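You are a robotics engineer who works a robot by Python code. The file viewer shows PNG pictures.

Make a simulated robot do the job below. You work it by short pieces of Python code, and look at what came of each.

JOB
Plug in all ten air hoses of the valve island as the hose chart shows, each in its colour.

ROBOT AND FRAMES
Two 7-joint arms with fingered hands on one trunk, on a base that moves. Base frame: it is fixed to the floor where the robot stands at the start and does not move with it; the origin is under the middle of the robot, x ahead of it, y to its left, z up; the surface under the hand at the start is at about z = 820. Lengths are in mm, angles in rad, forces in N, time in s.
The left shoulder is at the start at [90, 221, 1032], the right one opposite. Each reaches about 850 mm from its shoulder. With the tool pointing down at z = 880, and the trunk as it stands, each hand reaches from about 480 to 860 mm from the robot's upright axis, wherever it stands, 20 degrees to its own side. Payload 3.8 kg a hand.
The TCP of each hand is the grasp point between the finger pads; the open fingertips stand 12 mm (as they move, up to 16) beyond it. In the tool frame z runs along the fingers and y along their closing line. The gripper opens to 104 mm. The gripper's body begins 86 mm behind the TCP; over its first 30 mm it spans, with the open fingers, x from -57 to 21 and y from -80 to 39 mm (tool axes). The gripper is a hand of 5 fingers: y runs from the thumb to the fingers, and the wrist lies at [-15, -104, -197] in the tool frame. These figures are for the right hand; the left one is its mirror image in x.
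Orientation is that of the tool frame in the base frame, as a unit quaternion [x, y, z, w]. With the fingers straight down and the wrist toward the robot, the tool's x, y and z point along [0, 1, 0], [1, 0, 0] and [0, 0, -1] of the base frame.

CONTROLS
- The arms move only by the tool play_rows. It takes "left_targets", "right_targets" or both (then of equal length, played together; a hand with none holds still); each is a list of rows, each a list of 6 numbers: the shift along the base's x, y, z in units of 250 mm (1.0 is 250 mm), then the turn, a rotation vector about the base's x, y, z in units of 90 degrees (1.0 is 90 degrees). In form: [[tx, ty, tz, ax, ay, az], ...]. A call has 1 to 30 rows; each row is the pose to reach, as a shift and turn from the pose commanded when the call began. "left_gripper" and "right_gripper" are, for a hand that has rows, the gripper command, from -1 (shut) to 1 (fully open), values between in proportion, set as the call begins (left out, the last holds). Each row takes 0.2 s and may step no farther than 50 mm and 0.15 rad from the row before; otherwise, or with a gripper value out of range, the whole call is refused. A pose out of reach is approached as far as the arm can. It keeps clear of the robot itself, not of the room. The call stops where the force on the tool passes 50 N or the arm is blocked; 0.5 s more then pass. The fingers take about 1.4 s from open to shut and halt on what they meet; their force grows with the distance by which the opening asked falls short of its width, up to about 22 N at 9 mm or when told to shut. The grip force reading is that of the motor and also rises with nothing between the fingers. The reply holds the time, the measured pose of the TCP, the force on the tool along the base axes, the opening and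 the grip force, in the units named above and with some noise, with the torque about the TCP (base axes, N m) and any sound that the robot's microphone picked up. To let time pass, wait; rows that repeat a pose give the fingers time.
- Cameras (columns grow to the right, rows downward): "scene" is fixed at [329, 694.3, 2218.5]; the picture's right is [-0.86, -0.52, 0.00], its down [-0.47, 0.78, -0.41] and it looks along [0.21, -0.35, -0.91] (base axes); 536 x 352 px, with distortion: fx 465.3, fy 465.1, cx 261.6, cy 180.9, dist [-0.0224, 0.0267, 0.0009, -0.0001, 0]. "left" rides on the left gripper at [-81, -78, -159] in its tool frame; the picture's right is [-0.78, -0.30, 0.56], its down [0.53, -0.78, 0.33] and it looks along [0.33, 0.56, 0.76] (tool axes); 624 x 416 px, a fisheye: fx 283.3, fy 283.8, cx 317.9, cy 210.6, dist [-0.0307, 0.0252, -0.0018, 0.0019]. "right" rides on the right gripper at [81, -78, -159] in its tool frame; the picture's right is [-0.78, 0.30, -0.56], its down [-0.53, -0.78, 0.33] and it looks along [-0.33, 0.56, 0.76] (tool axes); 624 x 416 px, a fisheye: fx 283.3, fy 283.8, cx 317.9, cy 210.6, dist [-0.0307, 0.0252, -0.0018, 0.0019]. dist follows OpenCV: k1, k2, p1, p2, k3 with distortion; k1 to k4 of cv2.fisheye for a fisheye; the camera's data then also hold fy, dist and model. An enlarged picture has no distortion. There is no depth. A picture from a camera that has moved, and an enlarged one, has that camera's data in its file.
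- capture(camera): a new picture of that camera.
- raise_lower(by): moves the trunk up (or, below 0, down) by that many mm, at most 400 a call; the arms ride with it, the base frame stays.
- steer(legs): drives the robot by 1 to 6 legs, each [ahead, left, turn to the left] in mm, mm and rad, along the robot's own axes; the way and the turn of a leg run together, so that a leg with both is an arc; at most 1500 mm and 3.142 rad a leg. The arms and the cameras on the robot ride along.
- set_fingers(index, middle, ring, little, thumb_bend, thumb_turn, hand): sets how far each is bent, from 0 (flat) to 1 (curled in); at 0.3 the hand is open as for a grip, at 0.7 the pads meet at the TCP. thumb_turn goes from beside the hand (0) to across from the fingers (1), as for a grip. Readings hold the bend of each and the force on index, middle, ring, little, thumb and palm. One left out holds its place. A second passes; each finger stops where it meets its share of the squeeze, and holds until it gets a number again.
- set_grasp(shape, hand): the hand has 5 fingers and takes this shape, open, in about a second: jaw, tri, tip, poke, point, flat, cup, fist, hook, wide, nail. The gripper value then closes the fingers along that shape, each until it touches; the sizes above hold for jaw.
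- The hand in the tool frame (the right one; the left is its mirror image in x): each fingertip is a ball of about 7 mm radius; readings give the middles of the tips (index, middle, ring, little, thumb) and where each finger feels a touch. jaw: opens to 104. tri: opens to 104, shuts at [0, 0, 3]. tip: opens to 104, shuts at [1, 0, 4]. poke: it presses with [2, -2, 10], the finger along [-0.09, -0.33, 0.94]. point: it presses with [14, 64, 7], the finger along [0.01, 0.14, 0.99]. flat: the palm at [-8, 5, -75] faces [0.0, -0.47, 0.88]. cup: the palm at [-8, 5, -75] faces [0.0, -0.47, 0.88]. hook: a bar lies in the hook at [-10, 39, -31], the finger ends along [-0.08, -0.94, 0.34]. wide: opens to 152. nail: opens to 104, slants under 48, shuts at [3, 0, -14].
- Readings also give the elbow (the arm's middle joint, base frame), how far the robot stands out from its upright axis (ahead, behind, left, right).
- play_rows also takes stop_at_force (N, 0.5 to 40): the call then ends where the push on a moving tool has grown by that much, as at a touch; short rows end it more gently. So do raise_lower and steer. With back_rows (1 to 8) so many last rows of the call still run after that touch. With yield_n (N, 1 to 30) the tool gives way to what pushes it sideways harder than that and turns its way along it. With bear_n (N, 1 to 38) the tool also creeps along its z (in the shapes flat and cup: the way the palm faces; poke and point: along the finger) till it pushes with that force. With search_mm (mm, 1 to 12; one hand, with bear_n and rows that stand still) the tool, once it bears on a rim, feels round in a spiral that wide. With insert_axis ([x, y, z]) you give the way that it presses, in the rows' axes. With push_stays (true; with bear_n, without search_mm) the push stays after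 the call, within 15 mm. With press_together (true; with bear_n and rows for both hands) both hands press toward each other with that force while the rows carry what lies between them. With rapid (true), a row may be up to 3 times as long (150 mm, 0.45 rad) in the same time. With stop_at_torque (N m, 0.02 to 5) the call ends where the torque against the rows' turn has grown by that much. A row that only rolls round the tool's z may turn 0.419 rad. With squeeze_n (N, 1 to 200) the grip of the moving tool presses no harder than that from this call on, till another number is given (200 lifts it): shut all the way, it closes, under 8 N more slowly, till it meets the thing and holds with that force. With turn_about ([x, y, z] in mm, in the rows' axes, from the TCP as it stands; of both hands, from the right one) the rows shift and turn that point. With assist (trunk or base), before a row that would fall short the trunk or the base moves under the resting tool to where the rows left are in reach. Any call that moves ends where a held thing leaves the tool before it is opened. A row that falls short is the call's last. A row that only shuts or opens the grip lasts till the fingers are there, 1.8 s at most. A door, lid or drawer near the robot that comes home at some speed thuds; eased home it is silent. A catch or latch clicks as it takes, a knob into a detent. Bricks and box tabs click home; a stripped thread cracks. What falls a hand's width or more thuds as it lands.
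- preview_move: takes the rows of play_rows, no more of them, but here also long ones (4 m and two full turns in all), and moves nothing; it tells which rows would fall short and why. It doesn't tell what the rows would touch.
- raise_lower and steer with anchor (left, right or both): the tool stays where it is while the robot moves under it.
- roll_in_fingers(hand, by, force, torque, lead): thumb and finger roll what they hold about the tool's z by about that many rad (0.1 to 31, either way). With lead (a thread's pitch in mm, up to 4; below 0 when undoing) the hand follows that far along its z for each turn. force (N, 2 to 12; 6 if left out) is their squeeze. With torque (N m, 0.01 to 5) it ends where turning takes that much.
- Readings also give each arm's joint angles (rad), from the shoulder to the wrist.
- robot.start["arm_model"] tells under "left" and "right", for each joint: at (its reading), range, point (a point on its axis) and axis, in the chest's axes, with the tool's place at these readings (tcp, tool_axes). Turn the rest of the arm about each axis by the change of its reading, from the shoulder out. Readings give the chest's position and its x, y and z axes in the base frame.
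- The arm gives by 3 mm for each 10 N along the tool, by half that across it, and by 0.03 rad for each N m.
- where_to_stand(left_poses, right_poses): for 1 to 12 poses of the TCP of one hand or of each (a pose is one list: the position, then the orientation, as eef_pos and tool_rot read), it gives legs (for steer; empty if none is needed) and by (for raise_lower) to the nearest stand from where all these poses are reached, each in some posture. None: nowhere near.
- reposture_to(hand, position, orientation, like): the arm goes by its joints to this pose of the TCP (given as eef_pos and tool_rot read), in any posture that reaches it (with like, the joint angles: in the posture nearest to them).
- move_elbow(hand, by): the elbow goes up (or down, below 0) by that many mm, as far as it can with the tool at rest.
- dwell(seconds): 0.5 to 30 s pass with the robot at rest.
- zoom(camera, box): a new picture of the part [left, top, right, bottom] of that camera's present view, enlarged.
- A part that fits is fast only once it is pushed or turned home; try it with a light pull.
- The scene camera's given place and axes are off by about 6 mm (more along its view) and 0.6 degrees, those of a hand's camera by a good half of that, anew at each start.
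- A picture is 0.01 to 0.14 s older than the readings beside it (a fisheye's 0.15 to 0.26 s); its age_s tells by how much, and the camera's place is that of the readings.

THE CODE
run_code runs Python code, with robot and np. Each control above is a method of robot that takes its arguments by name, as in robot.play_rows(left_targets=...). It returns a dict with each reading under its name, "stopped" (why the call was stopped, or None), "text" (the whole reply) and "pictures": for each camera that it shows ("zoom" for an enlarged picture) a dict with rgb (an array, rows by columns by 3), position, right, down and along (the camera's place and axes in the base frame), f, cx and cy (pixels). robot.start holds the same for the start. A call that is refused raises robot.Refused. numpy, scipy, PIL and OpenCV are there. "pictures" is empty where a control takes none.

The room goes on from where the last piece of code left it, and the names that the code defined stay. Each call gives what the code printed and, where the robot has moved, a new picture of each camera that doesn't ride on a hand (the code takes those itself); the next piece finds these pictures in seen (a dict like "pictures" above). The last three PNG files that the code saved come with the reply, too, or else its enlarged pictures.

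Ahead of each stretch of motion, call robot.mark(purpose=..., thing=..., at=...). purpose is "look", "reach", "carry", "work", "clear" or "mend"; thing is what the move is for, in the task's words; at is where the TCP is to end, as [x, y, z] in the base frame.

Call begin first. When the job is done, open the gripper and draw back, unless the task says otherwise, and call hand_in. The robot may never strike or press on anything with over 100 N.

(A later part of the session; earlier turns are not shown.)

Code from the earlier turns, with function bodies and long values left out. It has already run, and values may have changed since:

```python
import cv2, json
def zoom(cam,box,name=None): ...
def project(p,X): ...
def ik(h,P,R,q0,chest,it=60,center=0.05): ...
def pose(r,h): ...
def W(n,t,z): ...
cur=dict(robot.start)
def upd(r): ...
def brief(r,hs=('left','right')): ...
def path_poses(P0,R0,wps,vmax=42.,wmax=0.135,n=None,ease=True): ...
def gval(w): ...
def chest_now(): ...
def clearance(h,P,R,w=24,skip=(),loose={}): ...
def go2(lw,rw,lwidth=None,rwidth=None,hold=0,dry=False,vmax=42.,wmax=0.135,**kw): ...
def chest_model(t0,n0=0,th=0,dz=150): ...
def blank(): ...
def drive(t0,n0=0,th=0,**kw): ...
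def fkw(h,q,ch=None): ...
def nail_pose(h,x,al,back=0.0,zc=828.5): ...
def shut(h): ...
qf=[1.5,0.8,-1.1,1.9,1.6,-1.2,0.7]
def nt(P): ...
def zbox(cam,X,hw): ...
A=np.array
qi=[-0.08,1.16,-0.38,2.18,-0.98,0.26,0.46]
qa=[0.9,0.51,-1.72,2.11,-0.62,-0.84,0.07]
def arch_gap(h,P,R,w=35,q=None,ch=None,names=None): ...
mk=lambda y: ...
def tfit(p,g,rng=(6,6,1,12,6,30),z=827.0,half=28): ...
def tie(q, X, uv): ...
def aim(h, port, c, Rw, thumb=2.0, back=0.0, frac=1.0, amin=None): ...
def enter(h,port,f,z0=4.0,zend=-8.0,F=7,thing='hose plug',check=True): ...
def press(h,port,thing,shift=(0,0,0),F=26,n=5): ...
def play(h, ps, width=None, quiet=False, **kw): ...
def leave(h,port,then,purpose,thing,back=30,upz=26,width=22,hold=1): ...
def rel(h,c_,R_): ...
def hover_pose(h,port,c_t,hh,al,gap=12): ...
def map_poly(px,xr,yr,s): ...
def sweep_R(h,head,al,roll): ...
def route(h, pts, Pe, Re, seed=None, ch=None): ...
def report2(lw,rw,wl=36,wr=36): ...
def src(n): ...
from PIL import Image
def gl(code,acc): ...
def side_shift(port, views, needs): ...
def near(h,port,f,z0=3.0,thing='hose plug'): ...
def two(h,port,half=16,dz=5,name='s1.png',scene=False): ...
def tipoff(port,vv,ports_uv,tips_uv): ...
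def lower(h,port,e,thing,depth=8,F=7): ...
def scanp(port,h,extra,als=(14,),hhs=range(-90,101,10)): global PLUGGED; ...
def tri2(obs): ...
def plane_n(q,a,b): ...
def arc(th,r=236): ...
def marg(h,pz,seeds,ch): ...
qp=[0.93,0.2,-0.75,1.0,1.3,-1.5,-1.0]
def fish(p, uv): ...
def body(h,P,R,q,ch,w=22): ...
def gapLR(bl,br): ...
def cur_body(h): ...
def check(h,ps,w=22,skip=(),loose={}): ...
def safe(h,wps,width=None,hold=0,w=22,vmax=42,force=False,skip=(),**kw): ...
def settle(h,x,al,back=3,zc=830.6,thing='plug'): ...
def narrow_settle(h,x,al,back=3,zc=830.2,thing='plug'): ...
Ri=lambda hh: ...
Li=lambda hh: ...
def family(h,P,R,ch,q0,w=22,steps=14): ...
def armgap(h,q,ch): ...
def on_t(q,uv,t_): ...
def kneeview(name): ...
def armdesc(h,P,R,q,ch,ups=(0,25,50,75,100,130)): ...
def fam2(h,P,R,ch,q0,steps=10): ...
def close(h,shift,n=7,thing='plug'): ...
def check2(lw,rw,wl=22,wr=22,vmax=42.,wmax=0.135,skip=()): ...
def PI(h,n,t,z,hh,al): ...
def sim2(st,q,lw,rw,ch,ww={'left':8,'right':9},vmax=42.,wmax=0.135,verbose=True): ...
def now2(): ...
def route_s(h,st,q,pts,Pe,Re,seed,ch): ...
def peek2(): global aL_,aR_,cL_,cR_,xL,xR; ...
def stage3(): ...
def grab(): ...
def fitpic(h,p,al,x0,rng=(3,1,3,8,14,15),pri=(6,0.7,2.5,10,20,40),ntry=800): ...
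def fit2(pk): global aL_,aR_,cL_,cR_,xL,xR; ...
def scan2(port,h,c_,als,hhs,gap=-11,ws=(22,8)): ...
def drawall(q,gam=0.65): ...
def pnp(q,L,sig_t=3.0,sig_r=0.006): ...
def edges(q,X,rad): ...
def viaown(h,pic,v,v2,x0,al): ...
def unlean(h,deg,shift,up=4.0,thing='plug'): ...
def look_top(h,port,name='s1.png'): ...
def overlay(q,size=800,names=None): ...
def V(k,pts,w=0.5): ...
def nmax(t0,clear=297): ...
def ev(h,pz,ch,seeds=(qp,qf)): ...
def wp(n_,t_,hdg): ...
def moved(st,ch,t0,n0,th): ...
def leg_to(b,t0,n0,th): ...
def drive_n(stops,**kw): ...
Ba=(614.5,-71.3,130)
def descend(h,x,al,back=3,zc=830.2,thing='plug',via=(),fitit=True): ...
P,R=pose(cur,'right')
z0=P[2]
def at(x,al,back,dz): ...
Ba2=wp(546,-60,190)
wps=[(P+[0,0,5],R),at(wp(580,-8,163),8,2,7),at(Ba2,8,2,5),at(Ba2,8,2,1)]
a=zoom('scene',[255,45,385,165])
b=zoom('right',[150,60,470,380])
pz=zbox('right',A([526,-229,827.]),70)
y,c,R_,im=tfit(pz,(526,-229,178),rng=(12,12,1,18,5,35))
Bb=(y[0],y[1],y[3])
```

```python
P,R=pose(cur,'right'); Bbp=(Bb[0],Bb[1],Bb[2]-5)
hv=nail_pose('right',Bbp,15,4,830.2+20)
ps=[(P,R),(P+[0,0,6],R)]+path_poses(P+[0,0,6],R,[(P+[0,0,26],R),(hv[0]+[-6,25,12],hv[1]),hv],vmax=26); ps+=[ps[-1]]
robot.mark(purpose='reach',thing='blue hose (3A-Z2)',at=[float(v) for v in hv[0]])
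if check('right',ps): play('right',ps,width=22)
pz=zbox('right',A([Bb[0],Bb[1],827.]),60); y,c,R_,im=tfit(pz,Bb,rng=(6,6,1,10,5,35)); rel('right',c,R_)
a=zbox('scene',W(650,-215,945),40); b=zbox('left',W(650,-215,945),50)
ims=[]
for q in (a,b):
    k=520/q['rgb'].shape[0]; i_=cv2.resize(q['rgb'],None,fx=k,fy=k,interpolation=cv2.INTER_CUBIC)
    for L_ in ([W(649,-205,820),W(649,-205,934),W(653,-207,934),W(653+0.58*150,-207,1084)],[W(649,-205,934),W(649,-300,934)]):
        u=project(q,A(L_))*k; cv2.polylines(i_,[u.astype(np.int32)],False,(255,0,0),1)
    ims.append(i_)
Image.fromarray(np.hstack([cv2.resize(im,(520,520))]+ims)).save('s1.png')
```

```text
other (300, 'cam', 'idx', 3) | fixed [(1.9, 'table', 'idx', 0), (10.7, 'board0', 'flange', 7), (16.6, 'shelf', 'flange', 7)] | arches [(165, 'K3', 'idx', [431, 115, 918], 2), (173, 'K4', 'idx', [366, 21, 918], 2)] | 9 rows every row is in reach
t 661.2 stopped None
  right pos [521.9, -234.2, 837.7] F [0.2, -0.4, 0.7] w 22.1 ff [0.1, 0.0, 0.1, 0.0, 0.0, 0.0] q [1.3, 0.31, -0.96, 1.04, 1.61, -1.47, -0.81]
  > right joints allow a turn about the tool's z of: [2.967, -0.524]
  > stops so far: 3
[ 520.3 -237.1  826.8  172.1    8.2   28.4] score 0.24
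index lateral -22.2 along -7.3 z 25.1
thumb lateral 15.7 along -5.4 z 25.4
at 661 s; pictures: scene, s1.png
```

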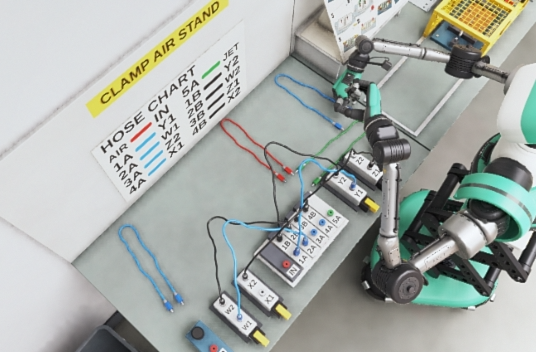

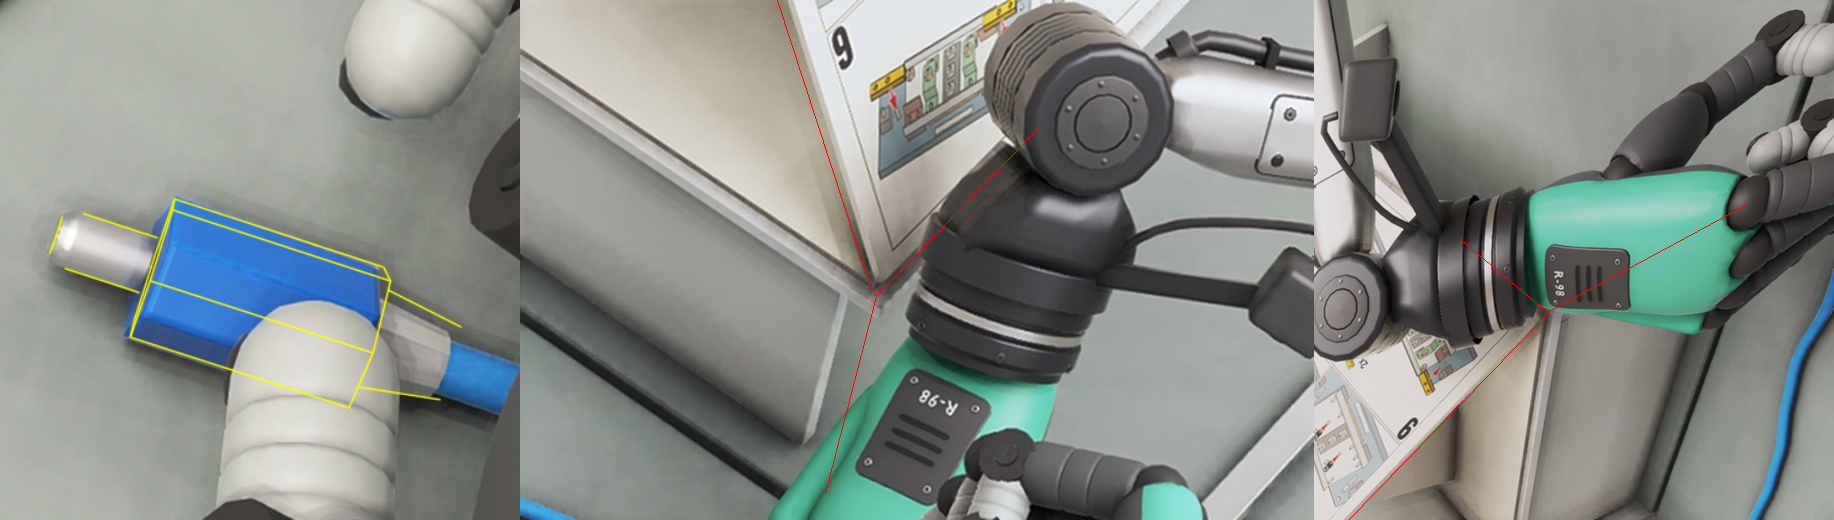

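```python
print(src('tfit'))
best=None
for x0 in ((520,-235,174),(521,-237,170),(519,-234,178)):
    y,c,R_,im=tfit(pz,x0,rng=(3,3,0.5,6,2,10))
rel('right',c,R_); Image.fromarray(im).save('s1.png')
```

```text
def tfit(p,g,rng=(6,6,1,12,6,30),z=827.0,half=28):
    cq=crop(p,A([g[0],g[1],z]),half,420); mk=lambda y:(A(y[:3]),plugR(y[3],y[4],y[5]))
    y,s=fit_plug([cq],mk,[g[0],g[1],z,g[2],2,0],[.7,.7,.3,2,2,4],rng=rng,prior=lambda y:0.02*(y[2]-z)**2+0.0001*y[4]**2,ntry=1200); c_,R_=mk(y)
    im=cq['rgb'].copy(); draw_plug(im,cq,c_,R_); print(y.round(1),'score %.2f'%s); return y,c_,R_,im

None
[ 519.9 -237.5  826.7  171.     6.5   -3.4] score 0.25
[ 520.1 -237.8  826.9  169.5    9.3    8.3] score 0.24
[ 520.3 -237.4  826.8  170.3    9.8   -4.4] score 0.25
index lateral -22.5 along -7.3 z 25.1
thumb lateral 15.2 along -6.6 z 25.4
at 661 s; pictures: s1.png
```

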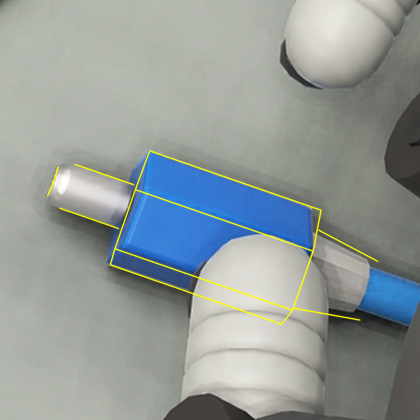

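```python
pz=zbox('right',A([520,-236,827.]),60); y,c,R_,im=tfit(pz,(520,-236,174),rng=(5,5,2,10,3,35)); rel('right',c,R_)
Image.fromarray(np.hstack([cv2.resize(im,(520,520)),cv2.resize(pz['rgb'],(520,520))])).save('s1.png')
```

```text
[ 519.9 -237.7  826.8  170.5    7.2    6.6] score 0.24
index lateral -23.0 along -6.6 z 25.2
thumb lateral 15.0 along -5.8 z 25.4
at 661 s; pictures: s1.png
```

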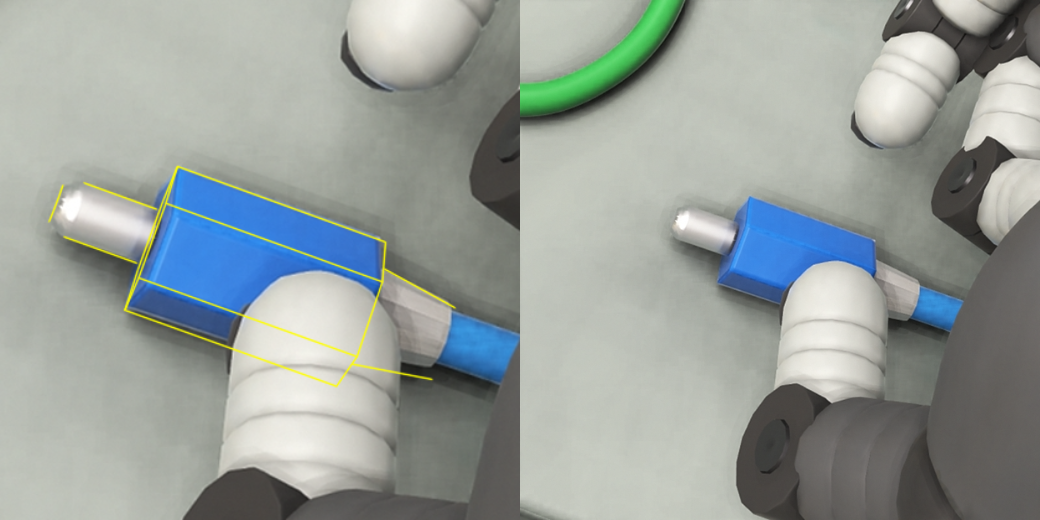

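```python
x=(520.4,-236.6,169.5); print(clearance('right',*nail_pose('right',x,15,3.5,830.0),22)[:3])
y,c,R_=settle('right',x,15,back=3.5,zc=830.0,thing='blue hose (3A-Z2)')
```

```text
[(2.6, 'table', 'idx'), (6.4, 'shelf', 'flange'), (7.6, 'board0', 'flange')]
t 662.5 stopped None
  right pos [520.7, -233.6, 813.1] F [0.1, 0.3, -0.2] w 22.1 ff [0.1, 0.1, 0.0, 0.0, 0.0, 0.0] q [1.28, 0.29, -0.97, 1.0, 1.6, -1.45, -0.86]
  > right joints allow a turn about the tool's z of: [2.967, -0.349]
  > stops so far: 3
[ 5.188e+02 -2.350e+02  8.268e+02  1.744e+02  5.000e-01 -9.000e-01] score 0.36
index lateral -20.9 along -4.9 z 0.5
thumb lateral 17.3 along -1.8 z 0.9
at 663 s; pictures: scene, s1.png
```

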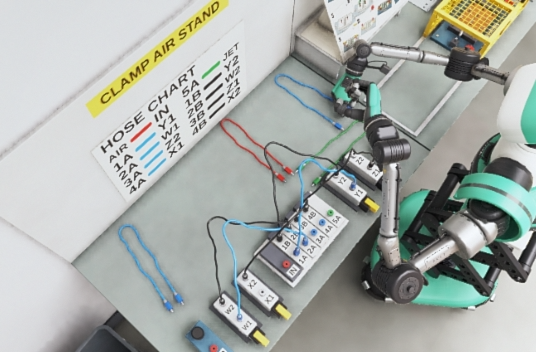

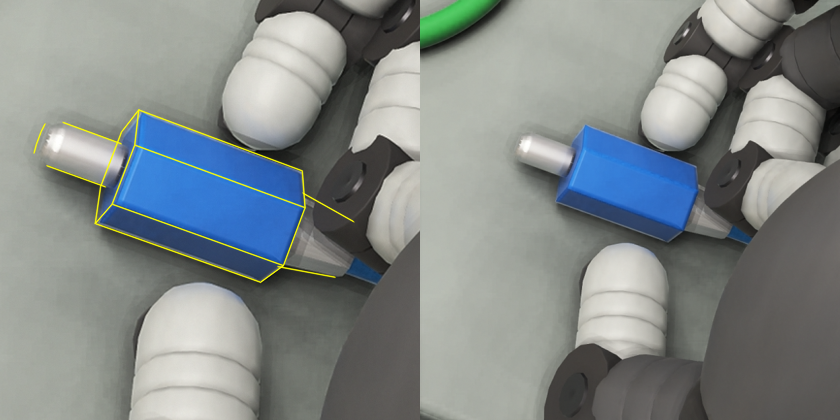

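```python
close('right',[0.3,-1.0,1.0])
pk={'right':zoom('right',[284,212,374,302])}; pz=zbox('right',A([529,-150,827.]),55)
AL={'left':18,'right':15}
cR_,aR_,xR,i2=fitpic('right',pk['right'],15,(1,0,-2,0,0,0))
y,c,R_,im=tfit(pz,(528,-150,176),rng=(8,8,1,18,4,35)); print(nt(c))
Image.fromarray(np.hstack([i2,cv2.resize(im,(520,520)),cv2.resize(pz['rgb'],(520,520))])).save('s1.png')
```

```text
close: t 664.3 w 9.0 motor 22.1 [19.1, 0.1, 0.0, 0.0, 19.3, 0.1] F [0.1, 0.3, 2.6] [522.6, -234.4, 815.9] None
right [ 3.6  0.2 -4.5 -1.1  2.1  8. ] score 0.32 centre [ 5.5 -0.9 -7.2] axis [0.955 0.02  0.295] alpha 17.1
[ 5.224e+02 -1.546e+02  8.262e+02  1.685e+02  2.900e+00 -3.000e-01] score 0.35
[541, -64, 826]
at 664 s; pictures: scene, s1.png
```

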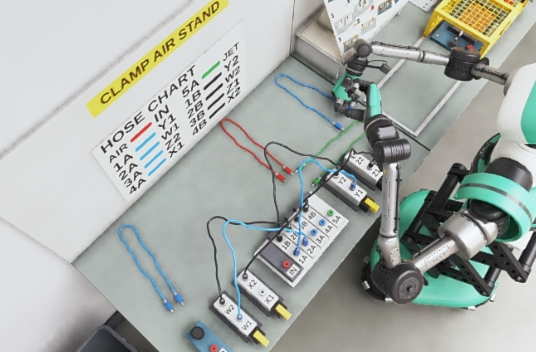

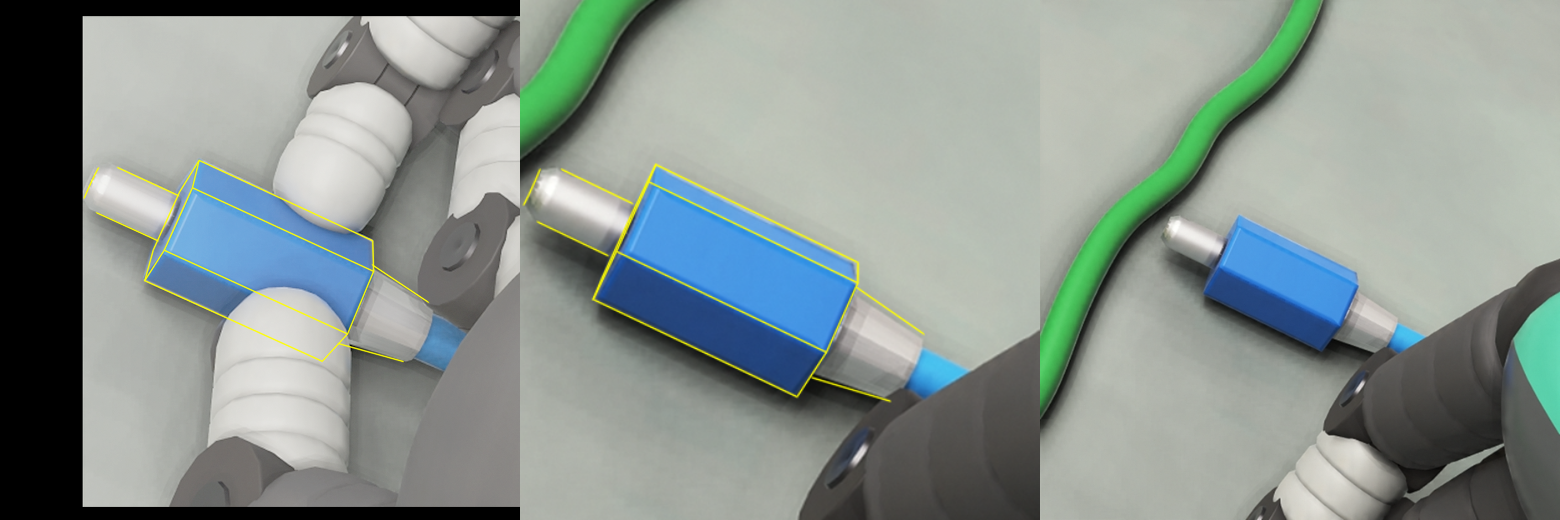

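```python
Ba=(522.4,-154.6,169.5); st,q=now2(); ch=chest_now(); PR,RR=st['right']
pL=nail_pose('left',Ba,18,4,830.2); hvL=nail_pose('left',Ba,18,4,830.2+22)
for x in fam2('left',*pL,ch,ik('left',*pL,qp,ch)[0],steps=12)[::2]: print('  ',x)
ql=ik('left',*pL,qf,ch)[0]; print(ql.round(2)); bl=body('left',*pL,ql,ch); bl2=body('left',*hvL,ql,ch); bl3=body('left',pL[0]+[0,0,70],pL[1],ql,ch)
for n_,t_,z_ in ((556,-175,895),(550,-190,880),(550,-200,860),(545,-215,850),(555,-190,910)):
    Pw=W(n_,t_,z_); q_,e_,m,_=ik('right',Pw,RR,q['right'],ch,it=30,center=0.0); b=body('right',Pw,RR,q_,ch,10)
    print((n_,t_,z_),round(e_),gapLR(b,bl),gapLR(b,bl2),gapLR(b,bl3),clearance('right',Pw,RR,10)[:2])
blank()
```

```text
(-2.22, 0.77, 0.03, [319, 121, 1107], [(-16, 'K4'), (51, 'B3'), (64, 'K3')])
   (-1.96, 0.77, 0.29, [316, 132, 1087], [(-27, 'K4'), (36, 'B3'), (53, 'K3')])
   (-1.68, 0.77, 0.56, [312, 137, 1064], [(-27, 'K4'), (22, 'B3'), (43, 'K3')])
   (-1.4, 0.77, 0.51, [307, 136, 1040], [(-25, 'K4'), (11, 'B3'), (35, 'K3')])
   (-0.98, 0.77, 0.37, [301, 122, 1006], [(-26, 'K4'), (4, 'B3'), (30, 'K3')])
   (-0.71, 0.77, 0.27, [297, 106, 989], [(-32, 'K4'), (8, 'B3'), (34, 'K3')])
   (-0.45, 0.77, 0.18, [294, 85, 976], [(-29, 'K4'), (19, 'B3'), (41, 'K3')])
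   (-0.21, 0.77, 0.1, [292, 63, 970], [(-31, 'K4'), (34, 'B3'), (51, 'K3')])
   (0.02, 0.77, 0.04, [291, 41, 969], [(-29, 'K4'), (42, 'B3'), (63, 'K3')])
[ 1.49  0.28 -1.36  0.77  2.   -1.51 -1.14]
(556, -175, 895) 0 (42, 'idx', 'palm') (31, 'idx', 'idx') (13, 'idx', 'idx') [(29.1, 'board0', 'palm'), (29.9, 'board1', 'palm')]
(550, -190, 880) 0 (47, 'idx', 'idx') (38, 'idx', 'idx') (24, 'idx', 'idx') [(24.9, 'board0', 'palm'), (28.4, 'shelf', 'palm')]
(550, -200, 860) 0 (48, 'idx', 'idx') (39, 'idx', 'idx') (40, 'idx', 'idx') [(20.0, 'shelf', 'palm'), (21.6, 'board0', 'palm')]
(545, -215, 850) 0 (57, 'idx', 'idx') (50, 'idx', 'idx') (56, 'idx', 'idx') [(23.5, 'board0', 'flange'), (24.2, 'shelf', 'palm')]
(555, -190, 910) 0 (63, 'idx', 'palm') (51, 'idx', 'idx') (31, 'idx', 'idx') [(33.3, 'board1', 'palm'), (33.5, 'board0', 'palm')]
at 664 s; pictures: b.png
```

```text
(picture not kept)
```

```python
PRh=(W(550,-200,865),RR)
for t0,th,dz in ((-240,5,58),(-280,5,58),(-320,5,58),(-280,0,58),(-280,5,90),(-320,2,58),(-360,3,58)):
    ch=chest_model(t0,-10,th,dz); F=fam2('left',*pL,ch,ik('left',*pL,qp,ch)[0],steps=8)
    print(t0,th,dz,'R',marg('right',PRh,[q['right']],ch),nt(fkw('right',ik('right',*PRh,q['right'],ch)[0],ch)[2][3]),[(x[0],x[1],x[2],x[4][0][0]) for x in F[::2]] if F and F[0][0]!='no' else F)
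blank()
```

```text
-240 5 58 R 0.61 [359, -513, 1030] [(-2.19, 0.86, 0.11, -1), (-1.91, 0.86, 0.36, -17), (-1.61, 0.86, 0.51, -28), (-1.16, 0.86, 0.37, -26), (-0.88, 0.86, 0.26, -30), (-0.61, 0.86, 0.16, -33), (-0.36, 0.86, 0.06, -28)]
-280 5 58 R 0.63 [365, -520, 1033] [(-2.24, 0.81, 0.07, 15), (-1.96, 0.81, 0.32, -2), (-1.65, 0.81, 0.46, -17), (-1.19, 0.81, 0.33, -29), (-0.89, 0.81, 0.23, -30), (-0.61, 0.81, 0.13, -32), (-0.36, 0.81, 0.04, -26)]
-320 5 58 R 0.53 [367, -523, 1039] [(-2.31, 0.72, 0.02, 30), (-2.01, 0.72, 0.29, 14), (-1.69, 0.72, 0.41, 1), (-1.22, 0.72, 0.29, -14), (-0.91, 0.72, 0.2, -18), (-0.62, 0.72, 0.1, -15)]
-280 0 58 R 0.49 [349, -501, 1043] [(-2.23, 0.98, 0.13, 9), (-1.93, 0.98, 0.37, -9), (-1.62, 0.98, 0.5, -26), (-1.14, 0.98, 0.36, -25), (-0.84, 0.98, 0.25, -30), (-0.56, 0.98, 0.13, -30), (-0.32, 0.98, 0.02, -28)]
-280 5 90 R 0.6 [351, -504, 1056] [(-2.17, 0.57, 0.11, 27), (-1.88, 0.57, 0.38, 15), (-1.57, 0.57, 0.42, 5), (-1.11, 0.57, 0.32, -4), (-0.81, 0.57, 0.24, -6), (-0.53, 0.57, 0.17, -4), (-0.26, 0.57, 0.1, 2)]
-320 2 58 R 0.42 [356, -509, 1046] [(-2.3, 0.84, 0.05, 29), (-2.0, 0.84, 0.31, 11), (-1.68, 0.84, 0.44, -6), (-1.2, 0.84, 0.31, -23), (-0.89, 0.84, 0.21, -29), (-0.6, 0.84, 0.1, -26)]
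-360 3 58 R 0.3 [354, -507, 1054] [(-2.21, 0.68, 0.13, 37), (-1.9, 0.68, 0.39, 23), (-1.57, 0.68, 0.33, 12), (-1.08, 0.68, 0.21, 1), (-0.77, 0.68, 0.12, 1), (-0.49, 0.68, 0.03, 6)]
at 664 s; pictures: b.png
```

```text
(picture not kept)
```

```python
robot.mark(purpose='reach',thing='other plug of the blue hose (3A-Z2)',at=[float(v) for v in hvL[0]])
brief(upd(robot.raise_lower(by=35)))
drive(-298,-14,3,anchor='right')
st,q=now2(); ch=chest_now(); print({h:nt(st[h][0]) for h in st})
lw=route_s('left',st,q,[(W(520,-30,1225),0.3),(W(540,-45,1090),0.75)],hvL[0]+[0,8,150],hvL[1],qf,ch)+[(hvL[0]+[0,3,50],hvL[1])]
rw=[(W(550,-185,860),st['right'][1]),(W(549,-203,866),st['right'][1])]
s_,q_=sim2(st,q,lw,rw,ch,ww={'left':22,'right':9})
blank()
```

```text
t 665.5 stopped None
  left pos [508.8, 25.0, 1288.8] F [-0.3, 0.7, 0.0] w 22.6 ff [0.0, 0.0, 0.0, 0.1, 0.0, 0.0] q [1.16, 1.06, -0.19, 2.04, 1.51, -1.12, -1.26]
  right pos [523.1, -235.1, 849.7] F [0.3, 0.6, 0.0] w 8.4 ff [19.2, 0.1, 0.0, 0.0, 17.7, 0.1] q [1.14, 0.12, -0.6, 0.89, 1.24, -1.61, -0.94]
  > right_touch: [[0.6, 5.9, -10.7], -, -, -, [3.8, -8.7, -12.1]]
  > stops so far: 3
t 668.2 stopped None
  left pos [494.2, -76.5, 1290.3] F [0.1, 0.1, -1.3] w 22.6 ff [0.0, 0.1, 0.1, 0.1, 0.1, 0.0] q [1.17, 1.06, -0.19, 2.04, 1.51, -1.12, -1.26]
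  right pos [523.3, -235.5, 849.9] F [-0.5, 0.9, 0.4] w 8.4 ff [20.2, 0.1, 0.0, 0.0, 18.8, 0.1] q [1.35, -0.19, -0.63, 0.4, 1.2, -1.46, -1.03]
  > right_touch: [[0.7, 6.6, -9.6], -, -, -, [4.2, -7.7, -12.0]]
  > stops so far: 3
  > cut short: leg 1
base n,t,th -8.7 -259.2 3.57
{'left': [500, 8, 1290], 'right': [555, -144, 850]}
left end [ 1.72  0.46 -1.49  0.73  2.22 -1.74 -1.18] 0 0.26
17 rows; hands (44, 'idx', 'idx', 16)
  left margin 0.21 q [ 1.5   0.41 -1.34  0.68  2.03 -1.67 -1.28] fixed [(74.9, 'table', 'idx', 16)] arches [(22, 'K4', 'arm', [414, 118, 1106], 14), (88, 'B3', 'arm', [396, 163, 1019], 16), (102, 'K3', 'arm', [467, 144, 986], 16)]
  right margin 0.21 q [ 1.33  0.14 -1.04  0.81  1.64 -1.43 -0.89] fixed [(14.8, 'board0', 'flange', 0)] arches [(225, 'K4', 'idx', [366, 21, 918], 0), (248, 'K3', 'idx', [431, 115, 918], 0), (286, 'B3', 'idx', [366, 115, 918], 0)]
at 668 s; pictures: scene, b.png
```

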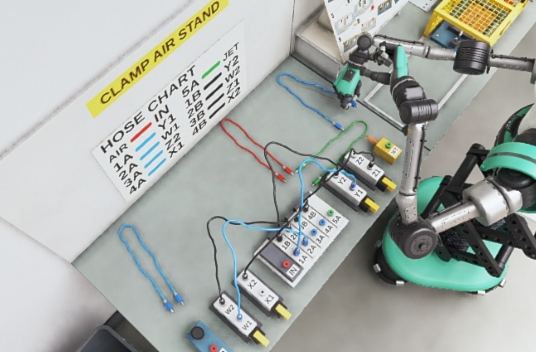

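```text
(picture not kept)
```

```python
go2(lw,rw,dry=True); r=go2(lw,rw)
print(nt(A(cur['left_elbow'])),arch_gap('left',*pose(cur,'left'),22,A(cur['left_joint angles']))[:2])
pz=zbox('left',A([Ba[0],Ba[1],827.]),60); y,c,R_,im=tfit(pz,Ba,rng=(12,12,1,15,4,35)); rel('left',c,R_)
a=zoom('scene',[270,60,440,230])
Image.fromarray(np.hstack([cv2.resize(im,(520,520)),cv2.resize(pz['rgb'],(520,520)),cv2.resize(a['rgb'],(520,520))])).save('s1.png')
```

```text
17 rows: ['every row is in reach']
t 672.6 stopped None
  left pos [523.9, -152.6, 887.4] F [0.0, 0.4, -0.5] w 22.6 ff [0.0, 0.0, 0.0, 0.1, 0.0, 0.0] q [1.35, 0.36, -0.88, 0.7, 1.63, -1.79, -1.23]
  right pos [506.9, -293.1, 866.0] F [0.1, -0.5, 0.2] w 8.3 ff [20.1, 0.1, 0.0, 0.0, 18.5, 0.0] q [1.24, 0.09, -0.81, 0.83, 1.41, -1.52, -0.88]
  > right_touch: [[0.9, 5.6, -10.2], -, -, -, [3.7, -7.7, -10.2]]
  > left joints allow a turn about the tool's z of: [0.175, -3.491]
  > right joints allow a turn about the tool's z of: [2.618, -0.175]
  > stops so far: 3
[292, 65, 1066] [(12, 'K4', 'arm', [390, 83, 1031]), (79, 'B3', 'arm', [379, 144, 991])]
[ 522.5 -149.7  827.   160.1    5.7    1.7] score 0.30
index lateral 20.8 along -15.4 z 74.4
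thumb lateral -16.6 along -9.4 z 75.7
at 673 s; pictures: scene, s1.png
```

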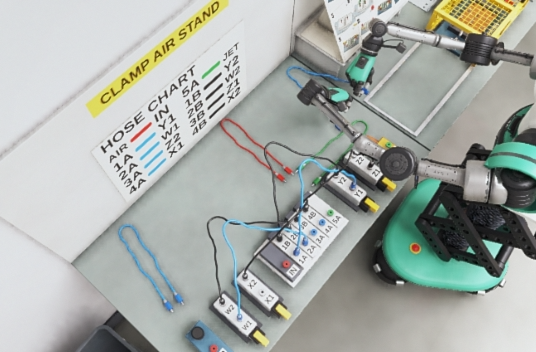

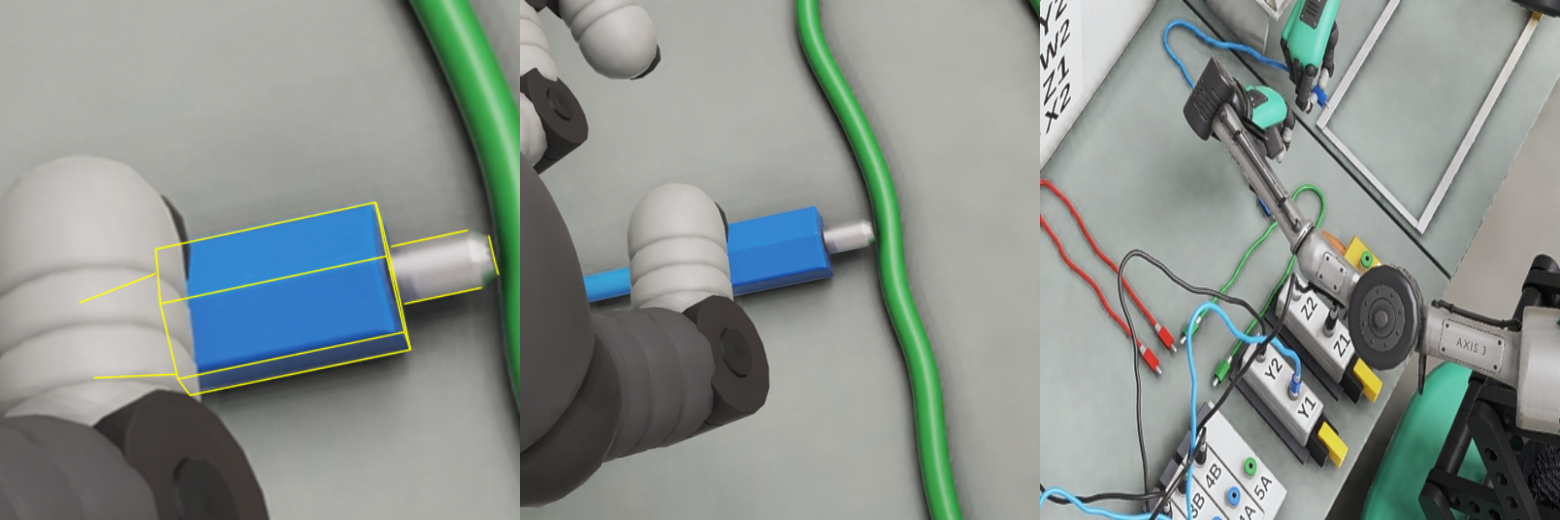

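```python
Ba=(522.5,-149.7,162.5); ch=chest_now()
for al in (14,16,18): 
    q_,e_,m,_=ik('left',*nail_pose('left',Ba,al,4,830.2),A(cur['left_joint angles']),ch,it=30,center=0.0); print(al,q_.round(2),round(e_,1))
hvL=nail_pose('left',Ba,16,4,830.2+18)
r=safe('left',[hvL],vmax=24,hold=1)
pz=zbox('left',A([Ba[0],Ba[1],827.]),60); y,c,R_,im=tfit(pz,Ba,rng=(6,6,1,10,4,35)); rel('left',c,R_)
Image.fromarray(np.hstack([cv2.resize(im,(520,520)),cv2.resize(pz['rgb'],(520,520))])).save('s1.png')
```

```text
14 [ 1.32  0.27 -0.93  0.5   1.58 -1.72 -1.53] 0.0
16 [ 1.38  0.19 -0.95  0.32  1.57 -1.75 -1.59] 0.0
18 [ 1.39  0.17 -0.95  0.29  1.56 -1.77 -1.59] 6.3
other (42, 'idx', 'idx', 0) | fixed [(20.9, 'table', 'idx', 2), (94.4, 'Z', 'thumb', 0), (94.5, 'nozzle', 'idx', 2)] | arches [(12, 'K4', 'arm', [388, 77, 1027], 0), (83, 'B3', 'arm', [379, 144, 991], 0)] | 4 rows every row is in reach
t 673.7 stopped None
  left pos [525.0, -152.3, 834.3] F [-0.1, -0.5, 0.2] w 22.6 ff [0.1, 0.0, 0.0, 0.1, 0.0, 0.1] q [1.35, 0.25, -0.92, 0.48, 1.57, -1.78, -1.5]
  > right_touch: [[0.4, 5.8, -9.3], -, -, -, [3.9, -8.0, -11.4]]
  > left joints allow a turn about the tool's z of: [0.0, -3.491]
  > stops so far: 3
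[ 521.8 -148.2  827.2  161.5    7.4    4.6] score 0.31
index lateral 22.0 along -9.6 z 21.1
thumb lateral -15.7 along -9.2 z 22.5
at 674 s; pictures: scene, s1.png
```

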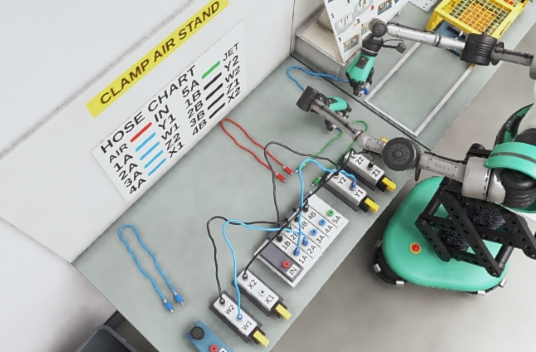

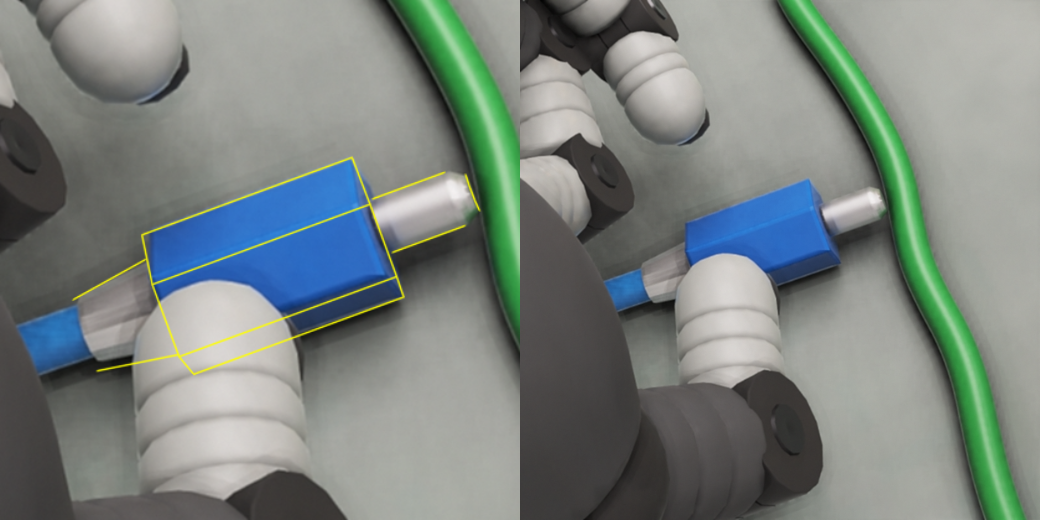

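```python
y,c,R_=settle('left',(521.4,-148.2,163),15.5,back=3,zc=830.2,thing='blue hose (3A-Z2)')
```

```text
t 674.8 stopped None
  left pos [521.1, -148.7, 816.4] F [-1.1, 0.9, -0.4] w 22.6 ff [0.0, 0.1, 0.1, 0.1, 0.1, 0.0] q [1.31, 0.27, -0.92, 0.51, 1.56, -1.74, -1.5]
  > right_touch: [[1.3, 6.2, -10.0], -, -, -, [4.0, -7.8, -10.6]]
  > left joints allow a turn about the tool's z of: [0.0, -2.967]
  > stops so far: 3
[ 520.7 -146.5  826.2  158.1    1.1    2. ] score 0.32
index lateral 21.1 along -5.0 z 4.2
thumb lateral -16.9 along -1.8 z 5.6
at 675 s; pictures: scene, s1.png
```

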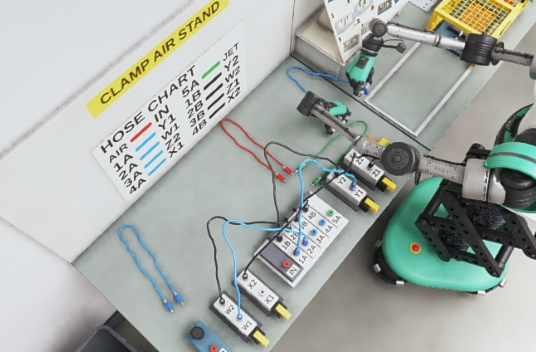

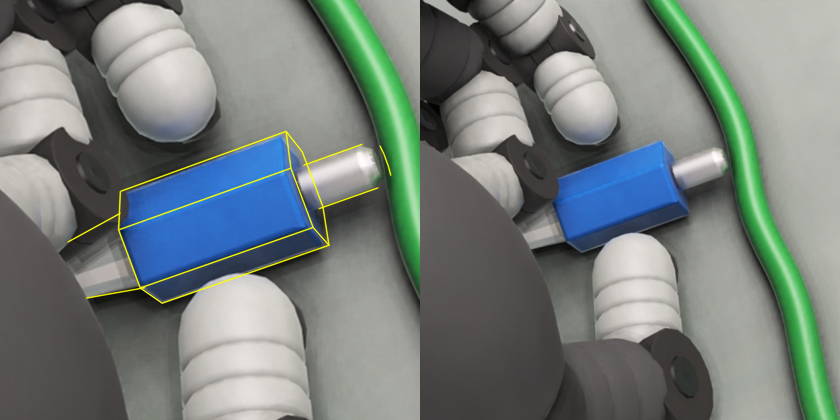

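```python
close('left',[0.8,1.6,-3.0])
AL={'left':15.5,'right':15}; xL=(-1,0,-2,0,0,0); pk=grab(); fit2(pk)
```

```text
close: t 676.7 w 10.2 motor 10.1 [7.9, 0.1, 0.1, 0.0, 8.5, 0.0] F [0.1, 0.2, 2.6] [522.5, -148.0, 813.2] None
left [ 0.6  0.1  0.6 -7.5  1.9 15.2] score 0.37 centre [ -3.9  -0.6 -13. ] axis [-0.946 -0.13   0.297] alpha 17.3
right [ 3.4  0.1 -4.9 -3.   4.1 14.6] score 0.29 centre [ 5.3 -0.8 -6.9] axis [0.944 0.052 0.327] alpha 19.1
at 677 s; pictures: scene, s1.png
```

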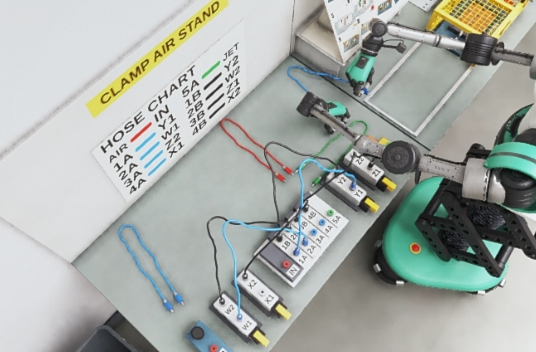

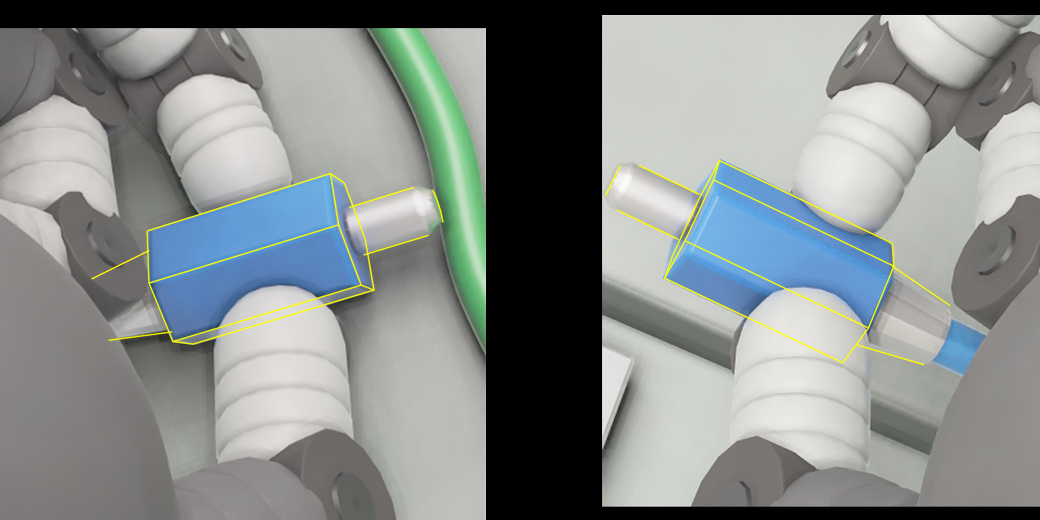

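```python
r=upd(robot.play_rows(left_targets=[[0,0,0.6/250,0,0,0]]*3,left_gripper=-1,squeeze_n=200)); brief(r); print(cur['left_finger_force'],cur['left_fingertips'][0],cur['left_fingertips'][4])
pk=grab(); fit2(pk)
```

```text
t 677.4 stopped None
  left pos [522.4, -148.0, 813.1] F [0.2, 0.9, 2.1] w 10.2 ff [7.9, 0.1, 0.0, 0.1, 8.7, 0.0] q [1.32, 0.26, -0.92, 0.49, 1.56, -1.74, -1.52]
  right pos [506.8, -293.1, 866.0] F [-0.5, 0.4, -0.1] w 8.4 ff [21.0, 0.0, 0.0, 0.1, 19.4, 0.1] q [1.24, 0.09, -0.81, 0.83, 1.41, -1.52, -0.88]
  > left_mean force: [0.47, -0.22, 1.61]
  > left_touch: [[-4.6, 6.2, -15.4], -, -, -, [-3.0, -7.7, -14.4]]
  > right_mean force: [0.01, -0.14, -0.31]
  > right_touch: [[1.2, 6.3, -10.0], -, -, -, [3.7, -7.7, -11.2]]
  > left joints allow a turn about the tool's z of: [0.0, -2.967]
  > stops so far: 3
10.3 [-4.2, 11.4, -14.6] [-2.7, -12.7, -14.9]
left [ 0.5  0.1  0.6 -7.2  2.5 15.3] score 0.38 centre [ -3.8  -0.6 -13. ] axis [-0.943 -0.126  0.308] alpha 17.9
right [ 3.4  0.1 -4.8 -3.   4.3 16.4] score 0.29 centre [ 5.3 -0.8 -6.9] axis [0.943 0.052 0.33 ] alpha 19.3
at 677 s; pictures: scene, s1.png
```

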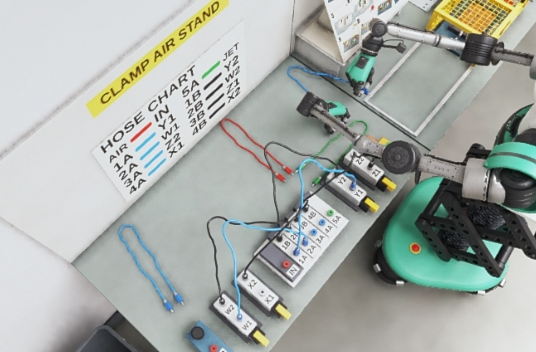

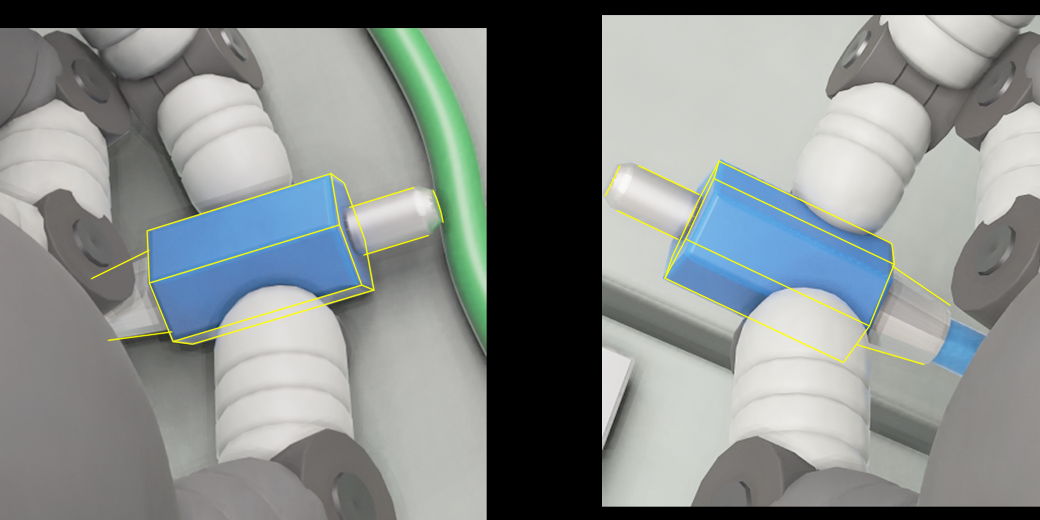

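```python
r=upd(robot.play_rows(left_targets=[[0,0,1.5/250,0,0,0]]*2,left_gripper=gval(6))); print(cur['left_finger_force'],cur['left_finger forces'],cur['left_gripper_width'],cur['left_ft_force'])
shut('left'); pk=grab(); fit2(pk)
```

```text
4.6 [4.6, 0.1, 0.1, 0.0, 4.6, 0.1] 10.3 [0.5, 0.3, 0.1]
shut: t 678.9 w 9.7 motor 10.3 [7.5, 0.0, 0.0, 0.0, 7.4, 0.1] [[-2.7, 7.4, -14.7], None, None, None, [-3.4, -8.2, -14.0]] F [-0.4, -0.5, -0.7] [522.7, -147.4, 815.1]
left [ 0.6 -0.   0.3 -4.1  0.5 10.7] score 0.36 centre [ -3.8  -0.7 -12.6] axis [-0.959 -0.071  0.275] alpha 16.0
right [ 3.4  0.2 -5.  -1.5  0.3  5.9] score 0.31 centre [ 5.2 -0.9 -6.8] axis [0.964 0.026 0.263] alpha 15.3
at 679 s; pictures: scene, s1.png
```

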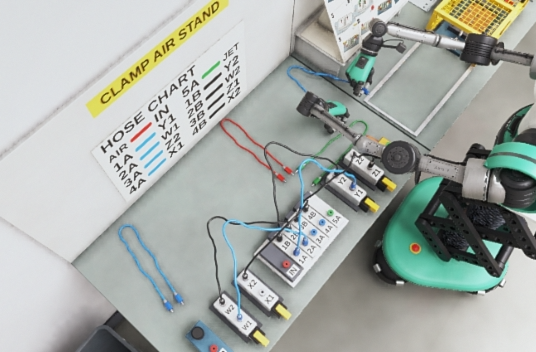

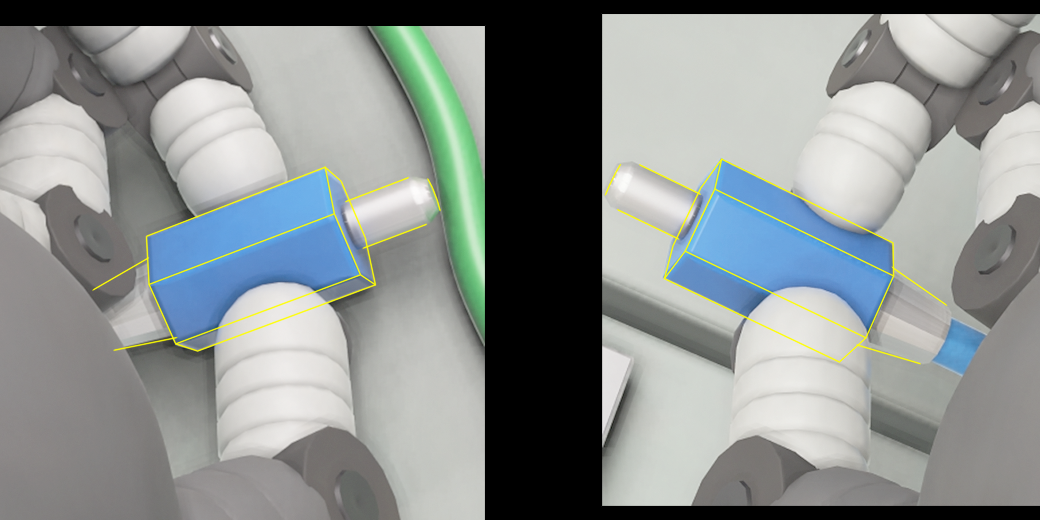

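```python
scanp('3A','left',[],als=(4,8,12,16,24,32),hhs=range(-10,101,10))
scanp('3A','left',['Z2'],als=(16,),hhs=range(-10,101,10))
scanp('Z2','right',[],als=(8,11,14,18,24),hhs=range(50,141,5))
blank()
```

```text
3A left 4 [] 10:2(P2A/thumb) 20:4 30:4 40:4 50:4 60:2(c5A/palm)
3A left 8 [] 10:2(P2A/thumb) 20:6 30:6 40:6 50:6 60:6 70:1(c5A/palm)
3A left 12 [] 10:1(P2A/thumb) 20:7 30:7 40:7 50:8 60:10 70:6 80:5
3A left 16 [] 10:1(P2A/thumb) 20:7 30:8 40:8 50:9 60:11 70:11 80:6
3A left 24 [] 10:0(P2A/thumb) 20:6 30:9 40:10 50:12 60:14 70:15 80:8
3A left 32 [] 10:0(P2A/thumb) 20:5 30:10 40:12 50:14 60:16 70:14 80:9 90:8 100:7
3A left 16 ['Z2'] 10:1(P2A/thumb) 20:7 30:8 40:8 50:9 60:11 70:11 80:6
Z2 right 8 [] 
Z2 right 11 [] 70:1(PZ1/idx) 75:3 80:3 85:3 90:3 95:3 100:3 105:3 110:3 115:3 120:3 125:3 130:3 135:3 140:3
Z2 right 14 [] 70:1(PZ1/idx) 75:5 80:10 85:12 90:12 95:12 100:12 105:12 110:12 115:12 120:12 125:12 130:12 135:12 140:12
Z2 right 18 [] 70:1(PZ1/idx) 75:5 80:10 85:14 90:17 95:17 100:17 105:17 110:17 115:17 120:17 125:17 130:17 135:17 140:17
Z2 right 24 [] 70:0(PZ1/idx) 75:4 80:9 85:13 90:17 95:18 100:18 105:18 110:18 115:18 120:18 125:18 130:18 135:18 140:18
at 679 s; pictures: b.png
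```

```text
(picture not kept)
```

```python
pZ=hover_pose('right','Z2',A([5,-1,-7.]),84,15,gap=-11); pZh=hover_pose('right','Z2',A([5,-1,-7.]),84,15,gap=30)
res=[]
sdR=[qa,qi,[0.5,0.8,-0.7,1.2,-0.8,0.4,0.2],[1.2,0.6,-1.2,1.0,0.3,0.8,0.5]]
for t0 in (-60,0,60,120):
  for th in (0,15,30):
    for n0 in (-60,nmax(t0)):
      for dz in (120,180,240):
        ch=chest_model(t0,n0,th,min(dz,215)); ch=(ch[0]+[0,0,max(0,dz-215)],ch[1])
        mr=marg('right',pZ,sdR[2:],ch)
        if mr<0.1: continue
        ml=[marg('left',hover_pose('left','3A',A([-3.8,-0.7,-12.]),hh,16,gap=g),[qa,qi],ch) for hh,g in ((25,40),(45,40))]
        res.append((min(mr,max(ml)),t0,round(n0),th,dz,mr,ml))
for r_ in sorted(res,reverse=True)[:22]: print(r_)
blank()
```

```text
(0.73, -60, -60, 30, 240, 0.73, [0.89, 0.79])
(0.71, -60, 0, 30, 240, 0.91, [0.71, 0.61])
(0.68, -60, -60, 30, 180, 0.82, [0.68, 0.58])
(0.65, 0, -60, 30, 240, 0.65, [0.79, 0.74])
(0.58, 0, -60, 30, 180, 0.73, [0.58, 0.53])
(0.56, 60, -60, 30, 240, 0.56, [0.73, 0.72])
(0.55, 0, 21, 30, 240, 0.88, [0.55, 0.49])
(0.53, -60, 0, 15, 240, 0.76, [0.53, 0.44])
(0.52, 60, -60, 30, 180, 0.63, [0.52, 0.51])
(0.51, 120, -60, 30, 180, 0.51, [0.5, 0.53])
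(0.5, -60, 0, 30, 180, 0.89, [0.5, 0.4])
(0.48, -60, -60, 15, 180, 0.68, [0.48, 0.39])
(0.47, -60, -60, 30, 120, 0.88, [0.47, 0.38])
(0.44, 120, -60, 30, 240, 0.44, [0.7, 0.73])
(0.42, 120, 46, 30, 240, 0.72, [0.39, 0.42])
(0.42, 60, 46, 30, 240, 0.84, [0.42, 0.4])
(0.42, 0, -60, 15, 240, 0.42, [0.6, 0.55])
(0.4, 0, 21, 15, 240, 0.75, [0.4, 0.35])
(0.39, 60, -60, 15, 240, 0.39, [0.54, 0.54])
(0.39, 0, -60, 15, 180, 0.6, [0.39, 0.34])
(0.37, 120, -60, 15, 180, 0.4, [0.32, 0.37])
(0.37, 0, -60, 30, 120, 0.78, [0.37, 0.33])
at 679 s; pictures: b.png
```

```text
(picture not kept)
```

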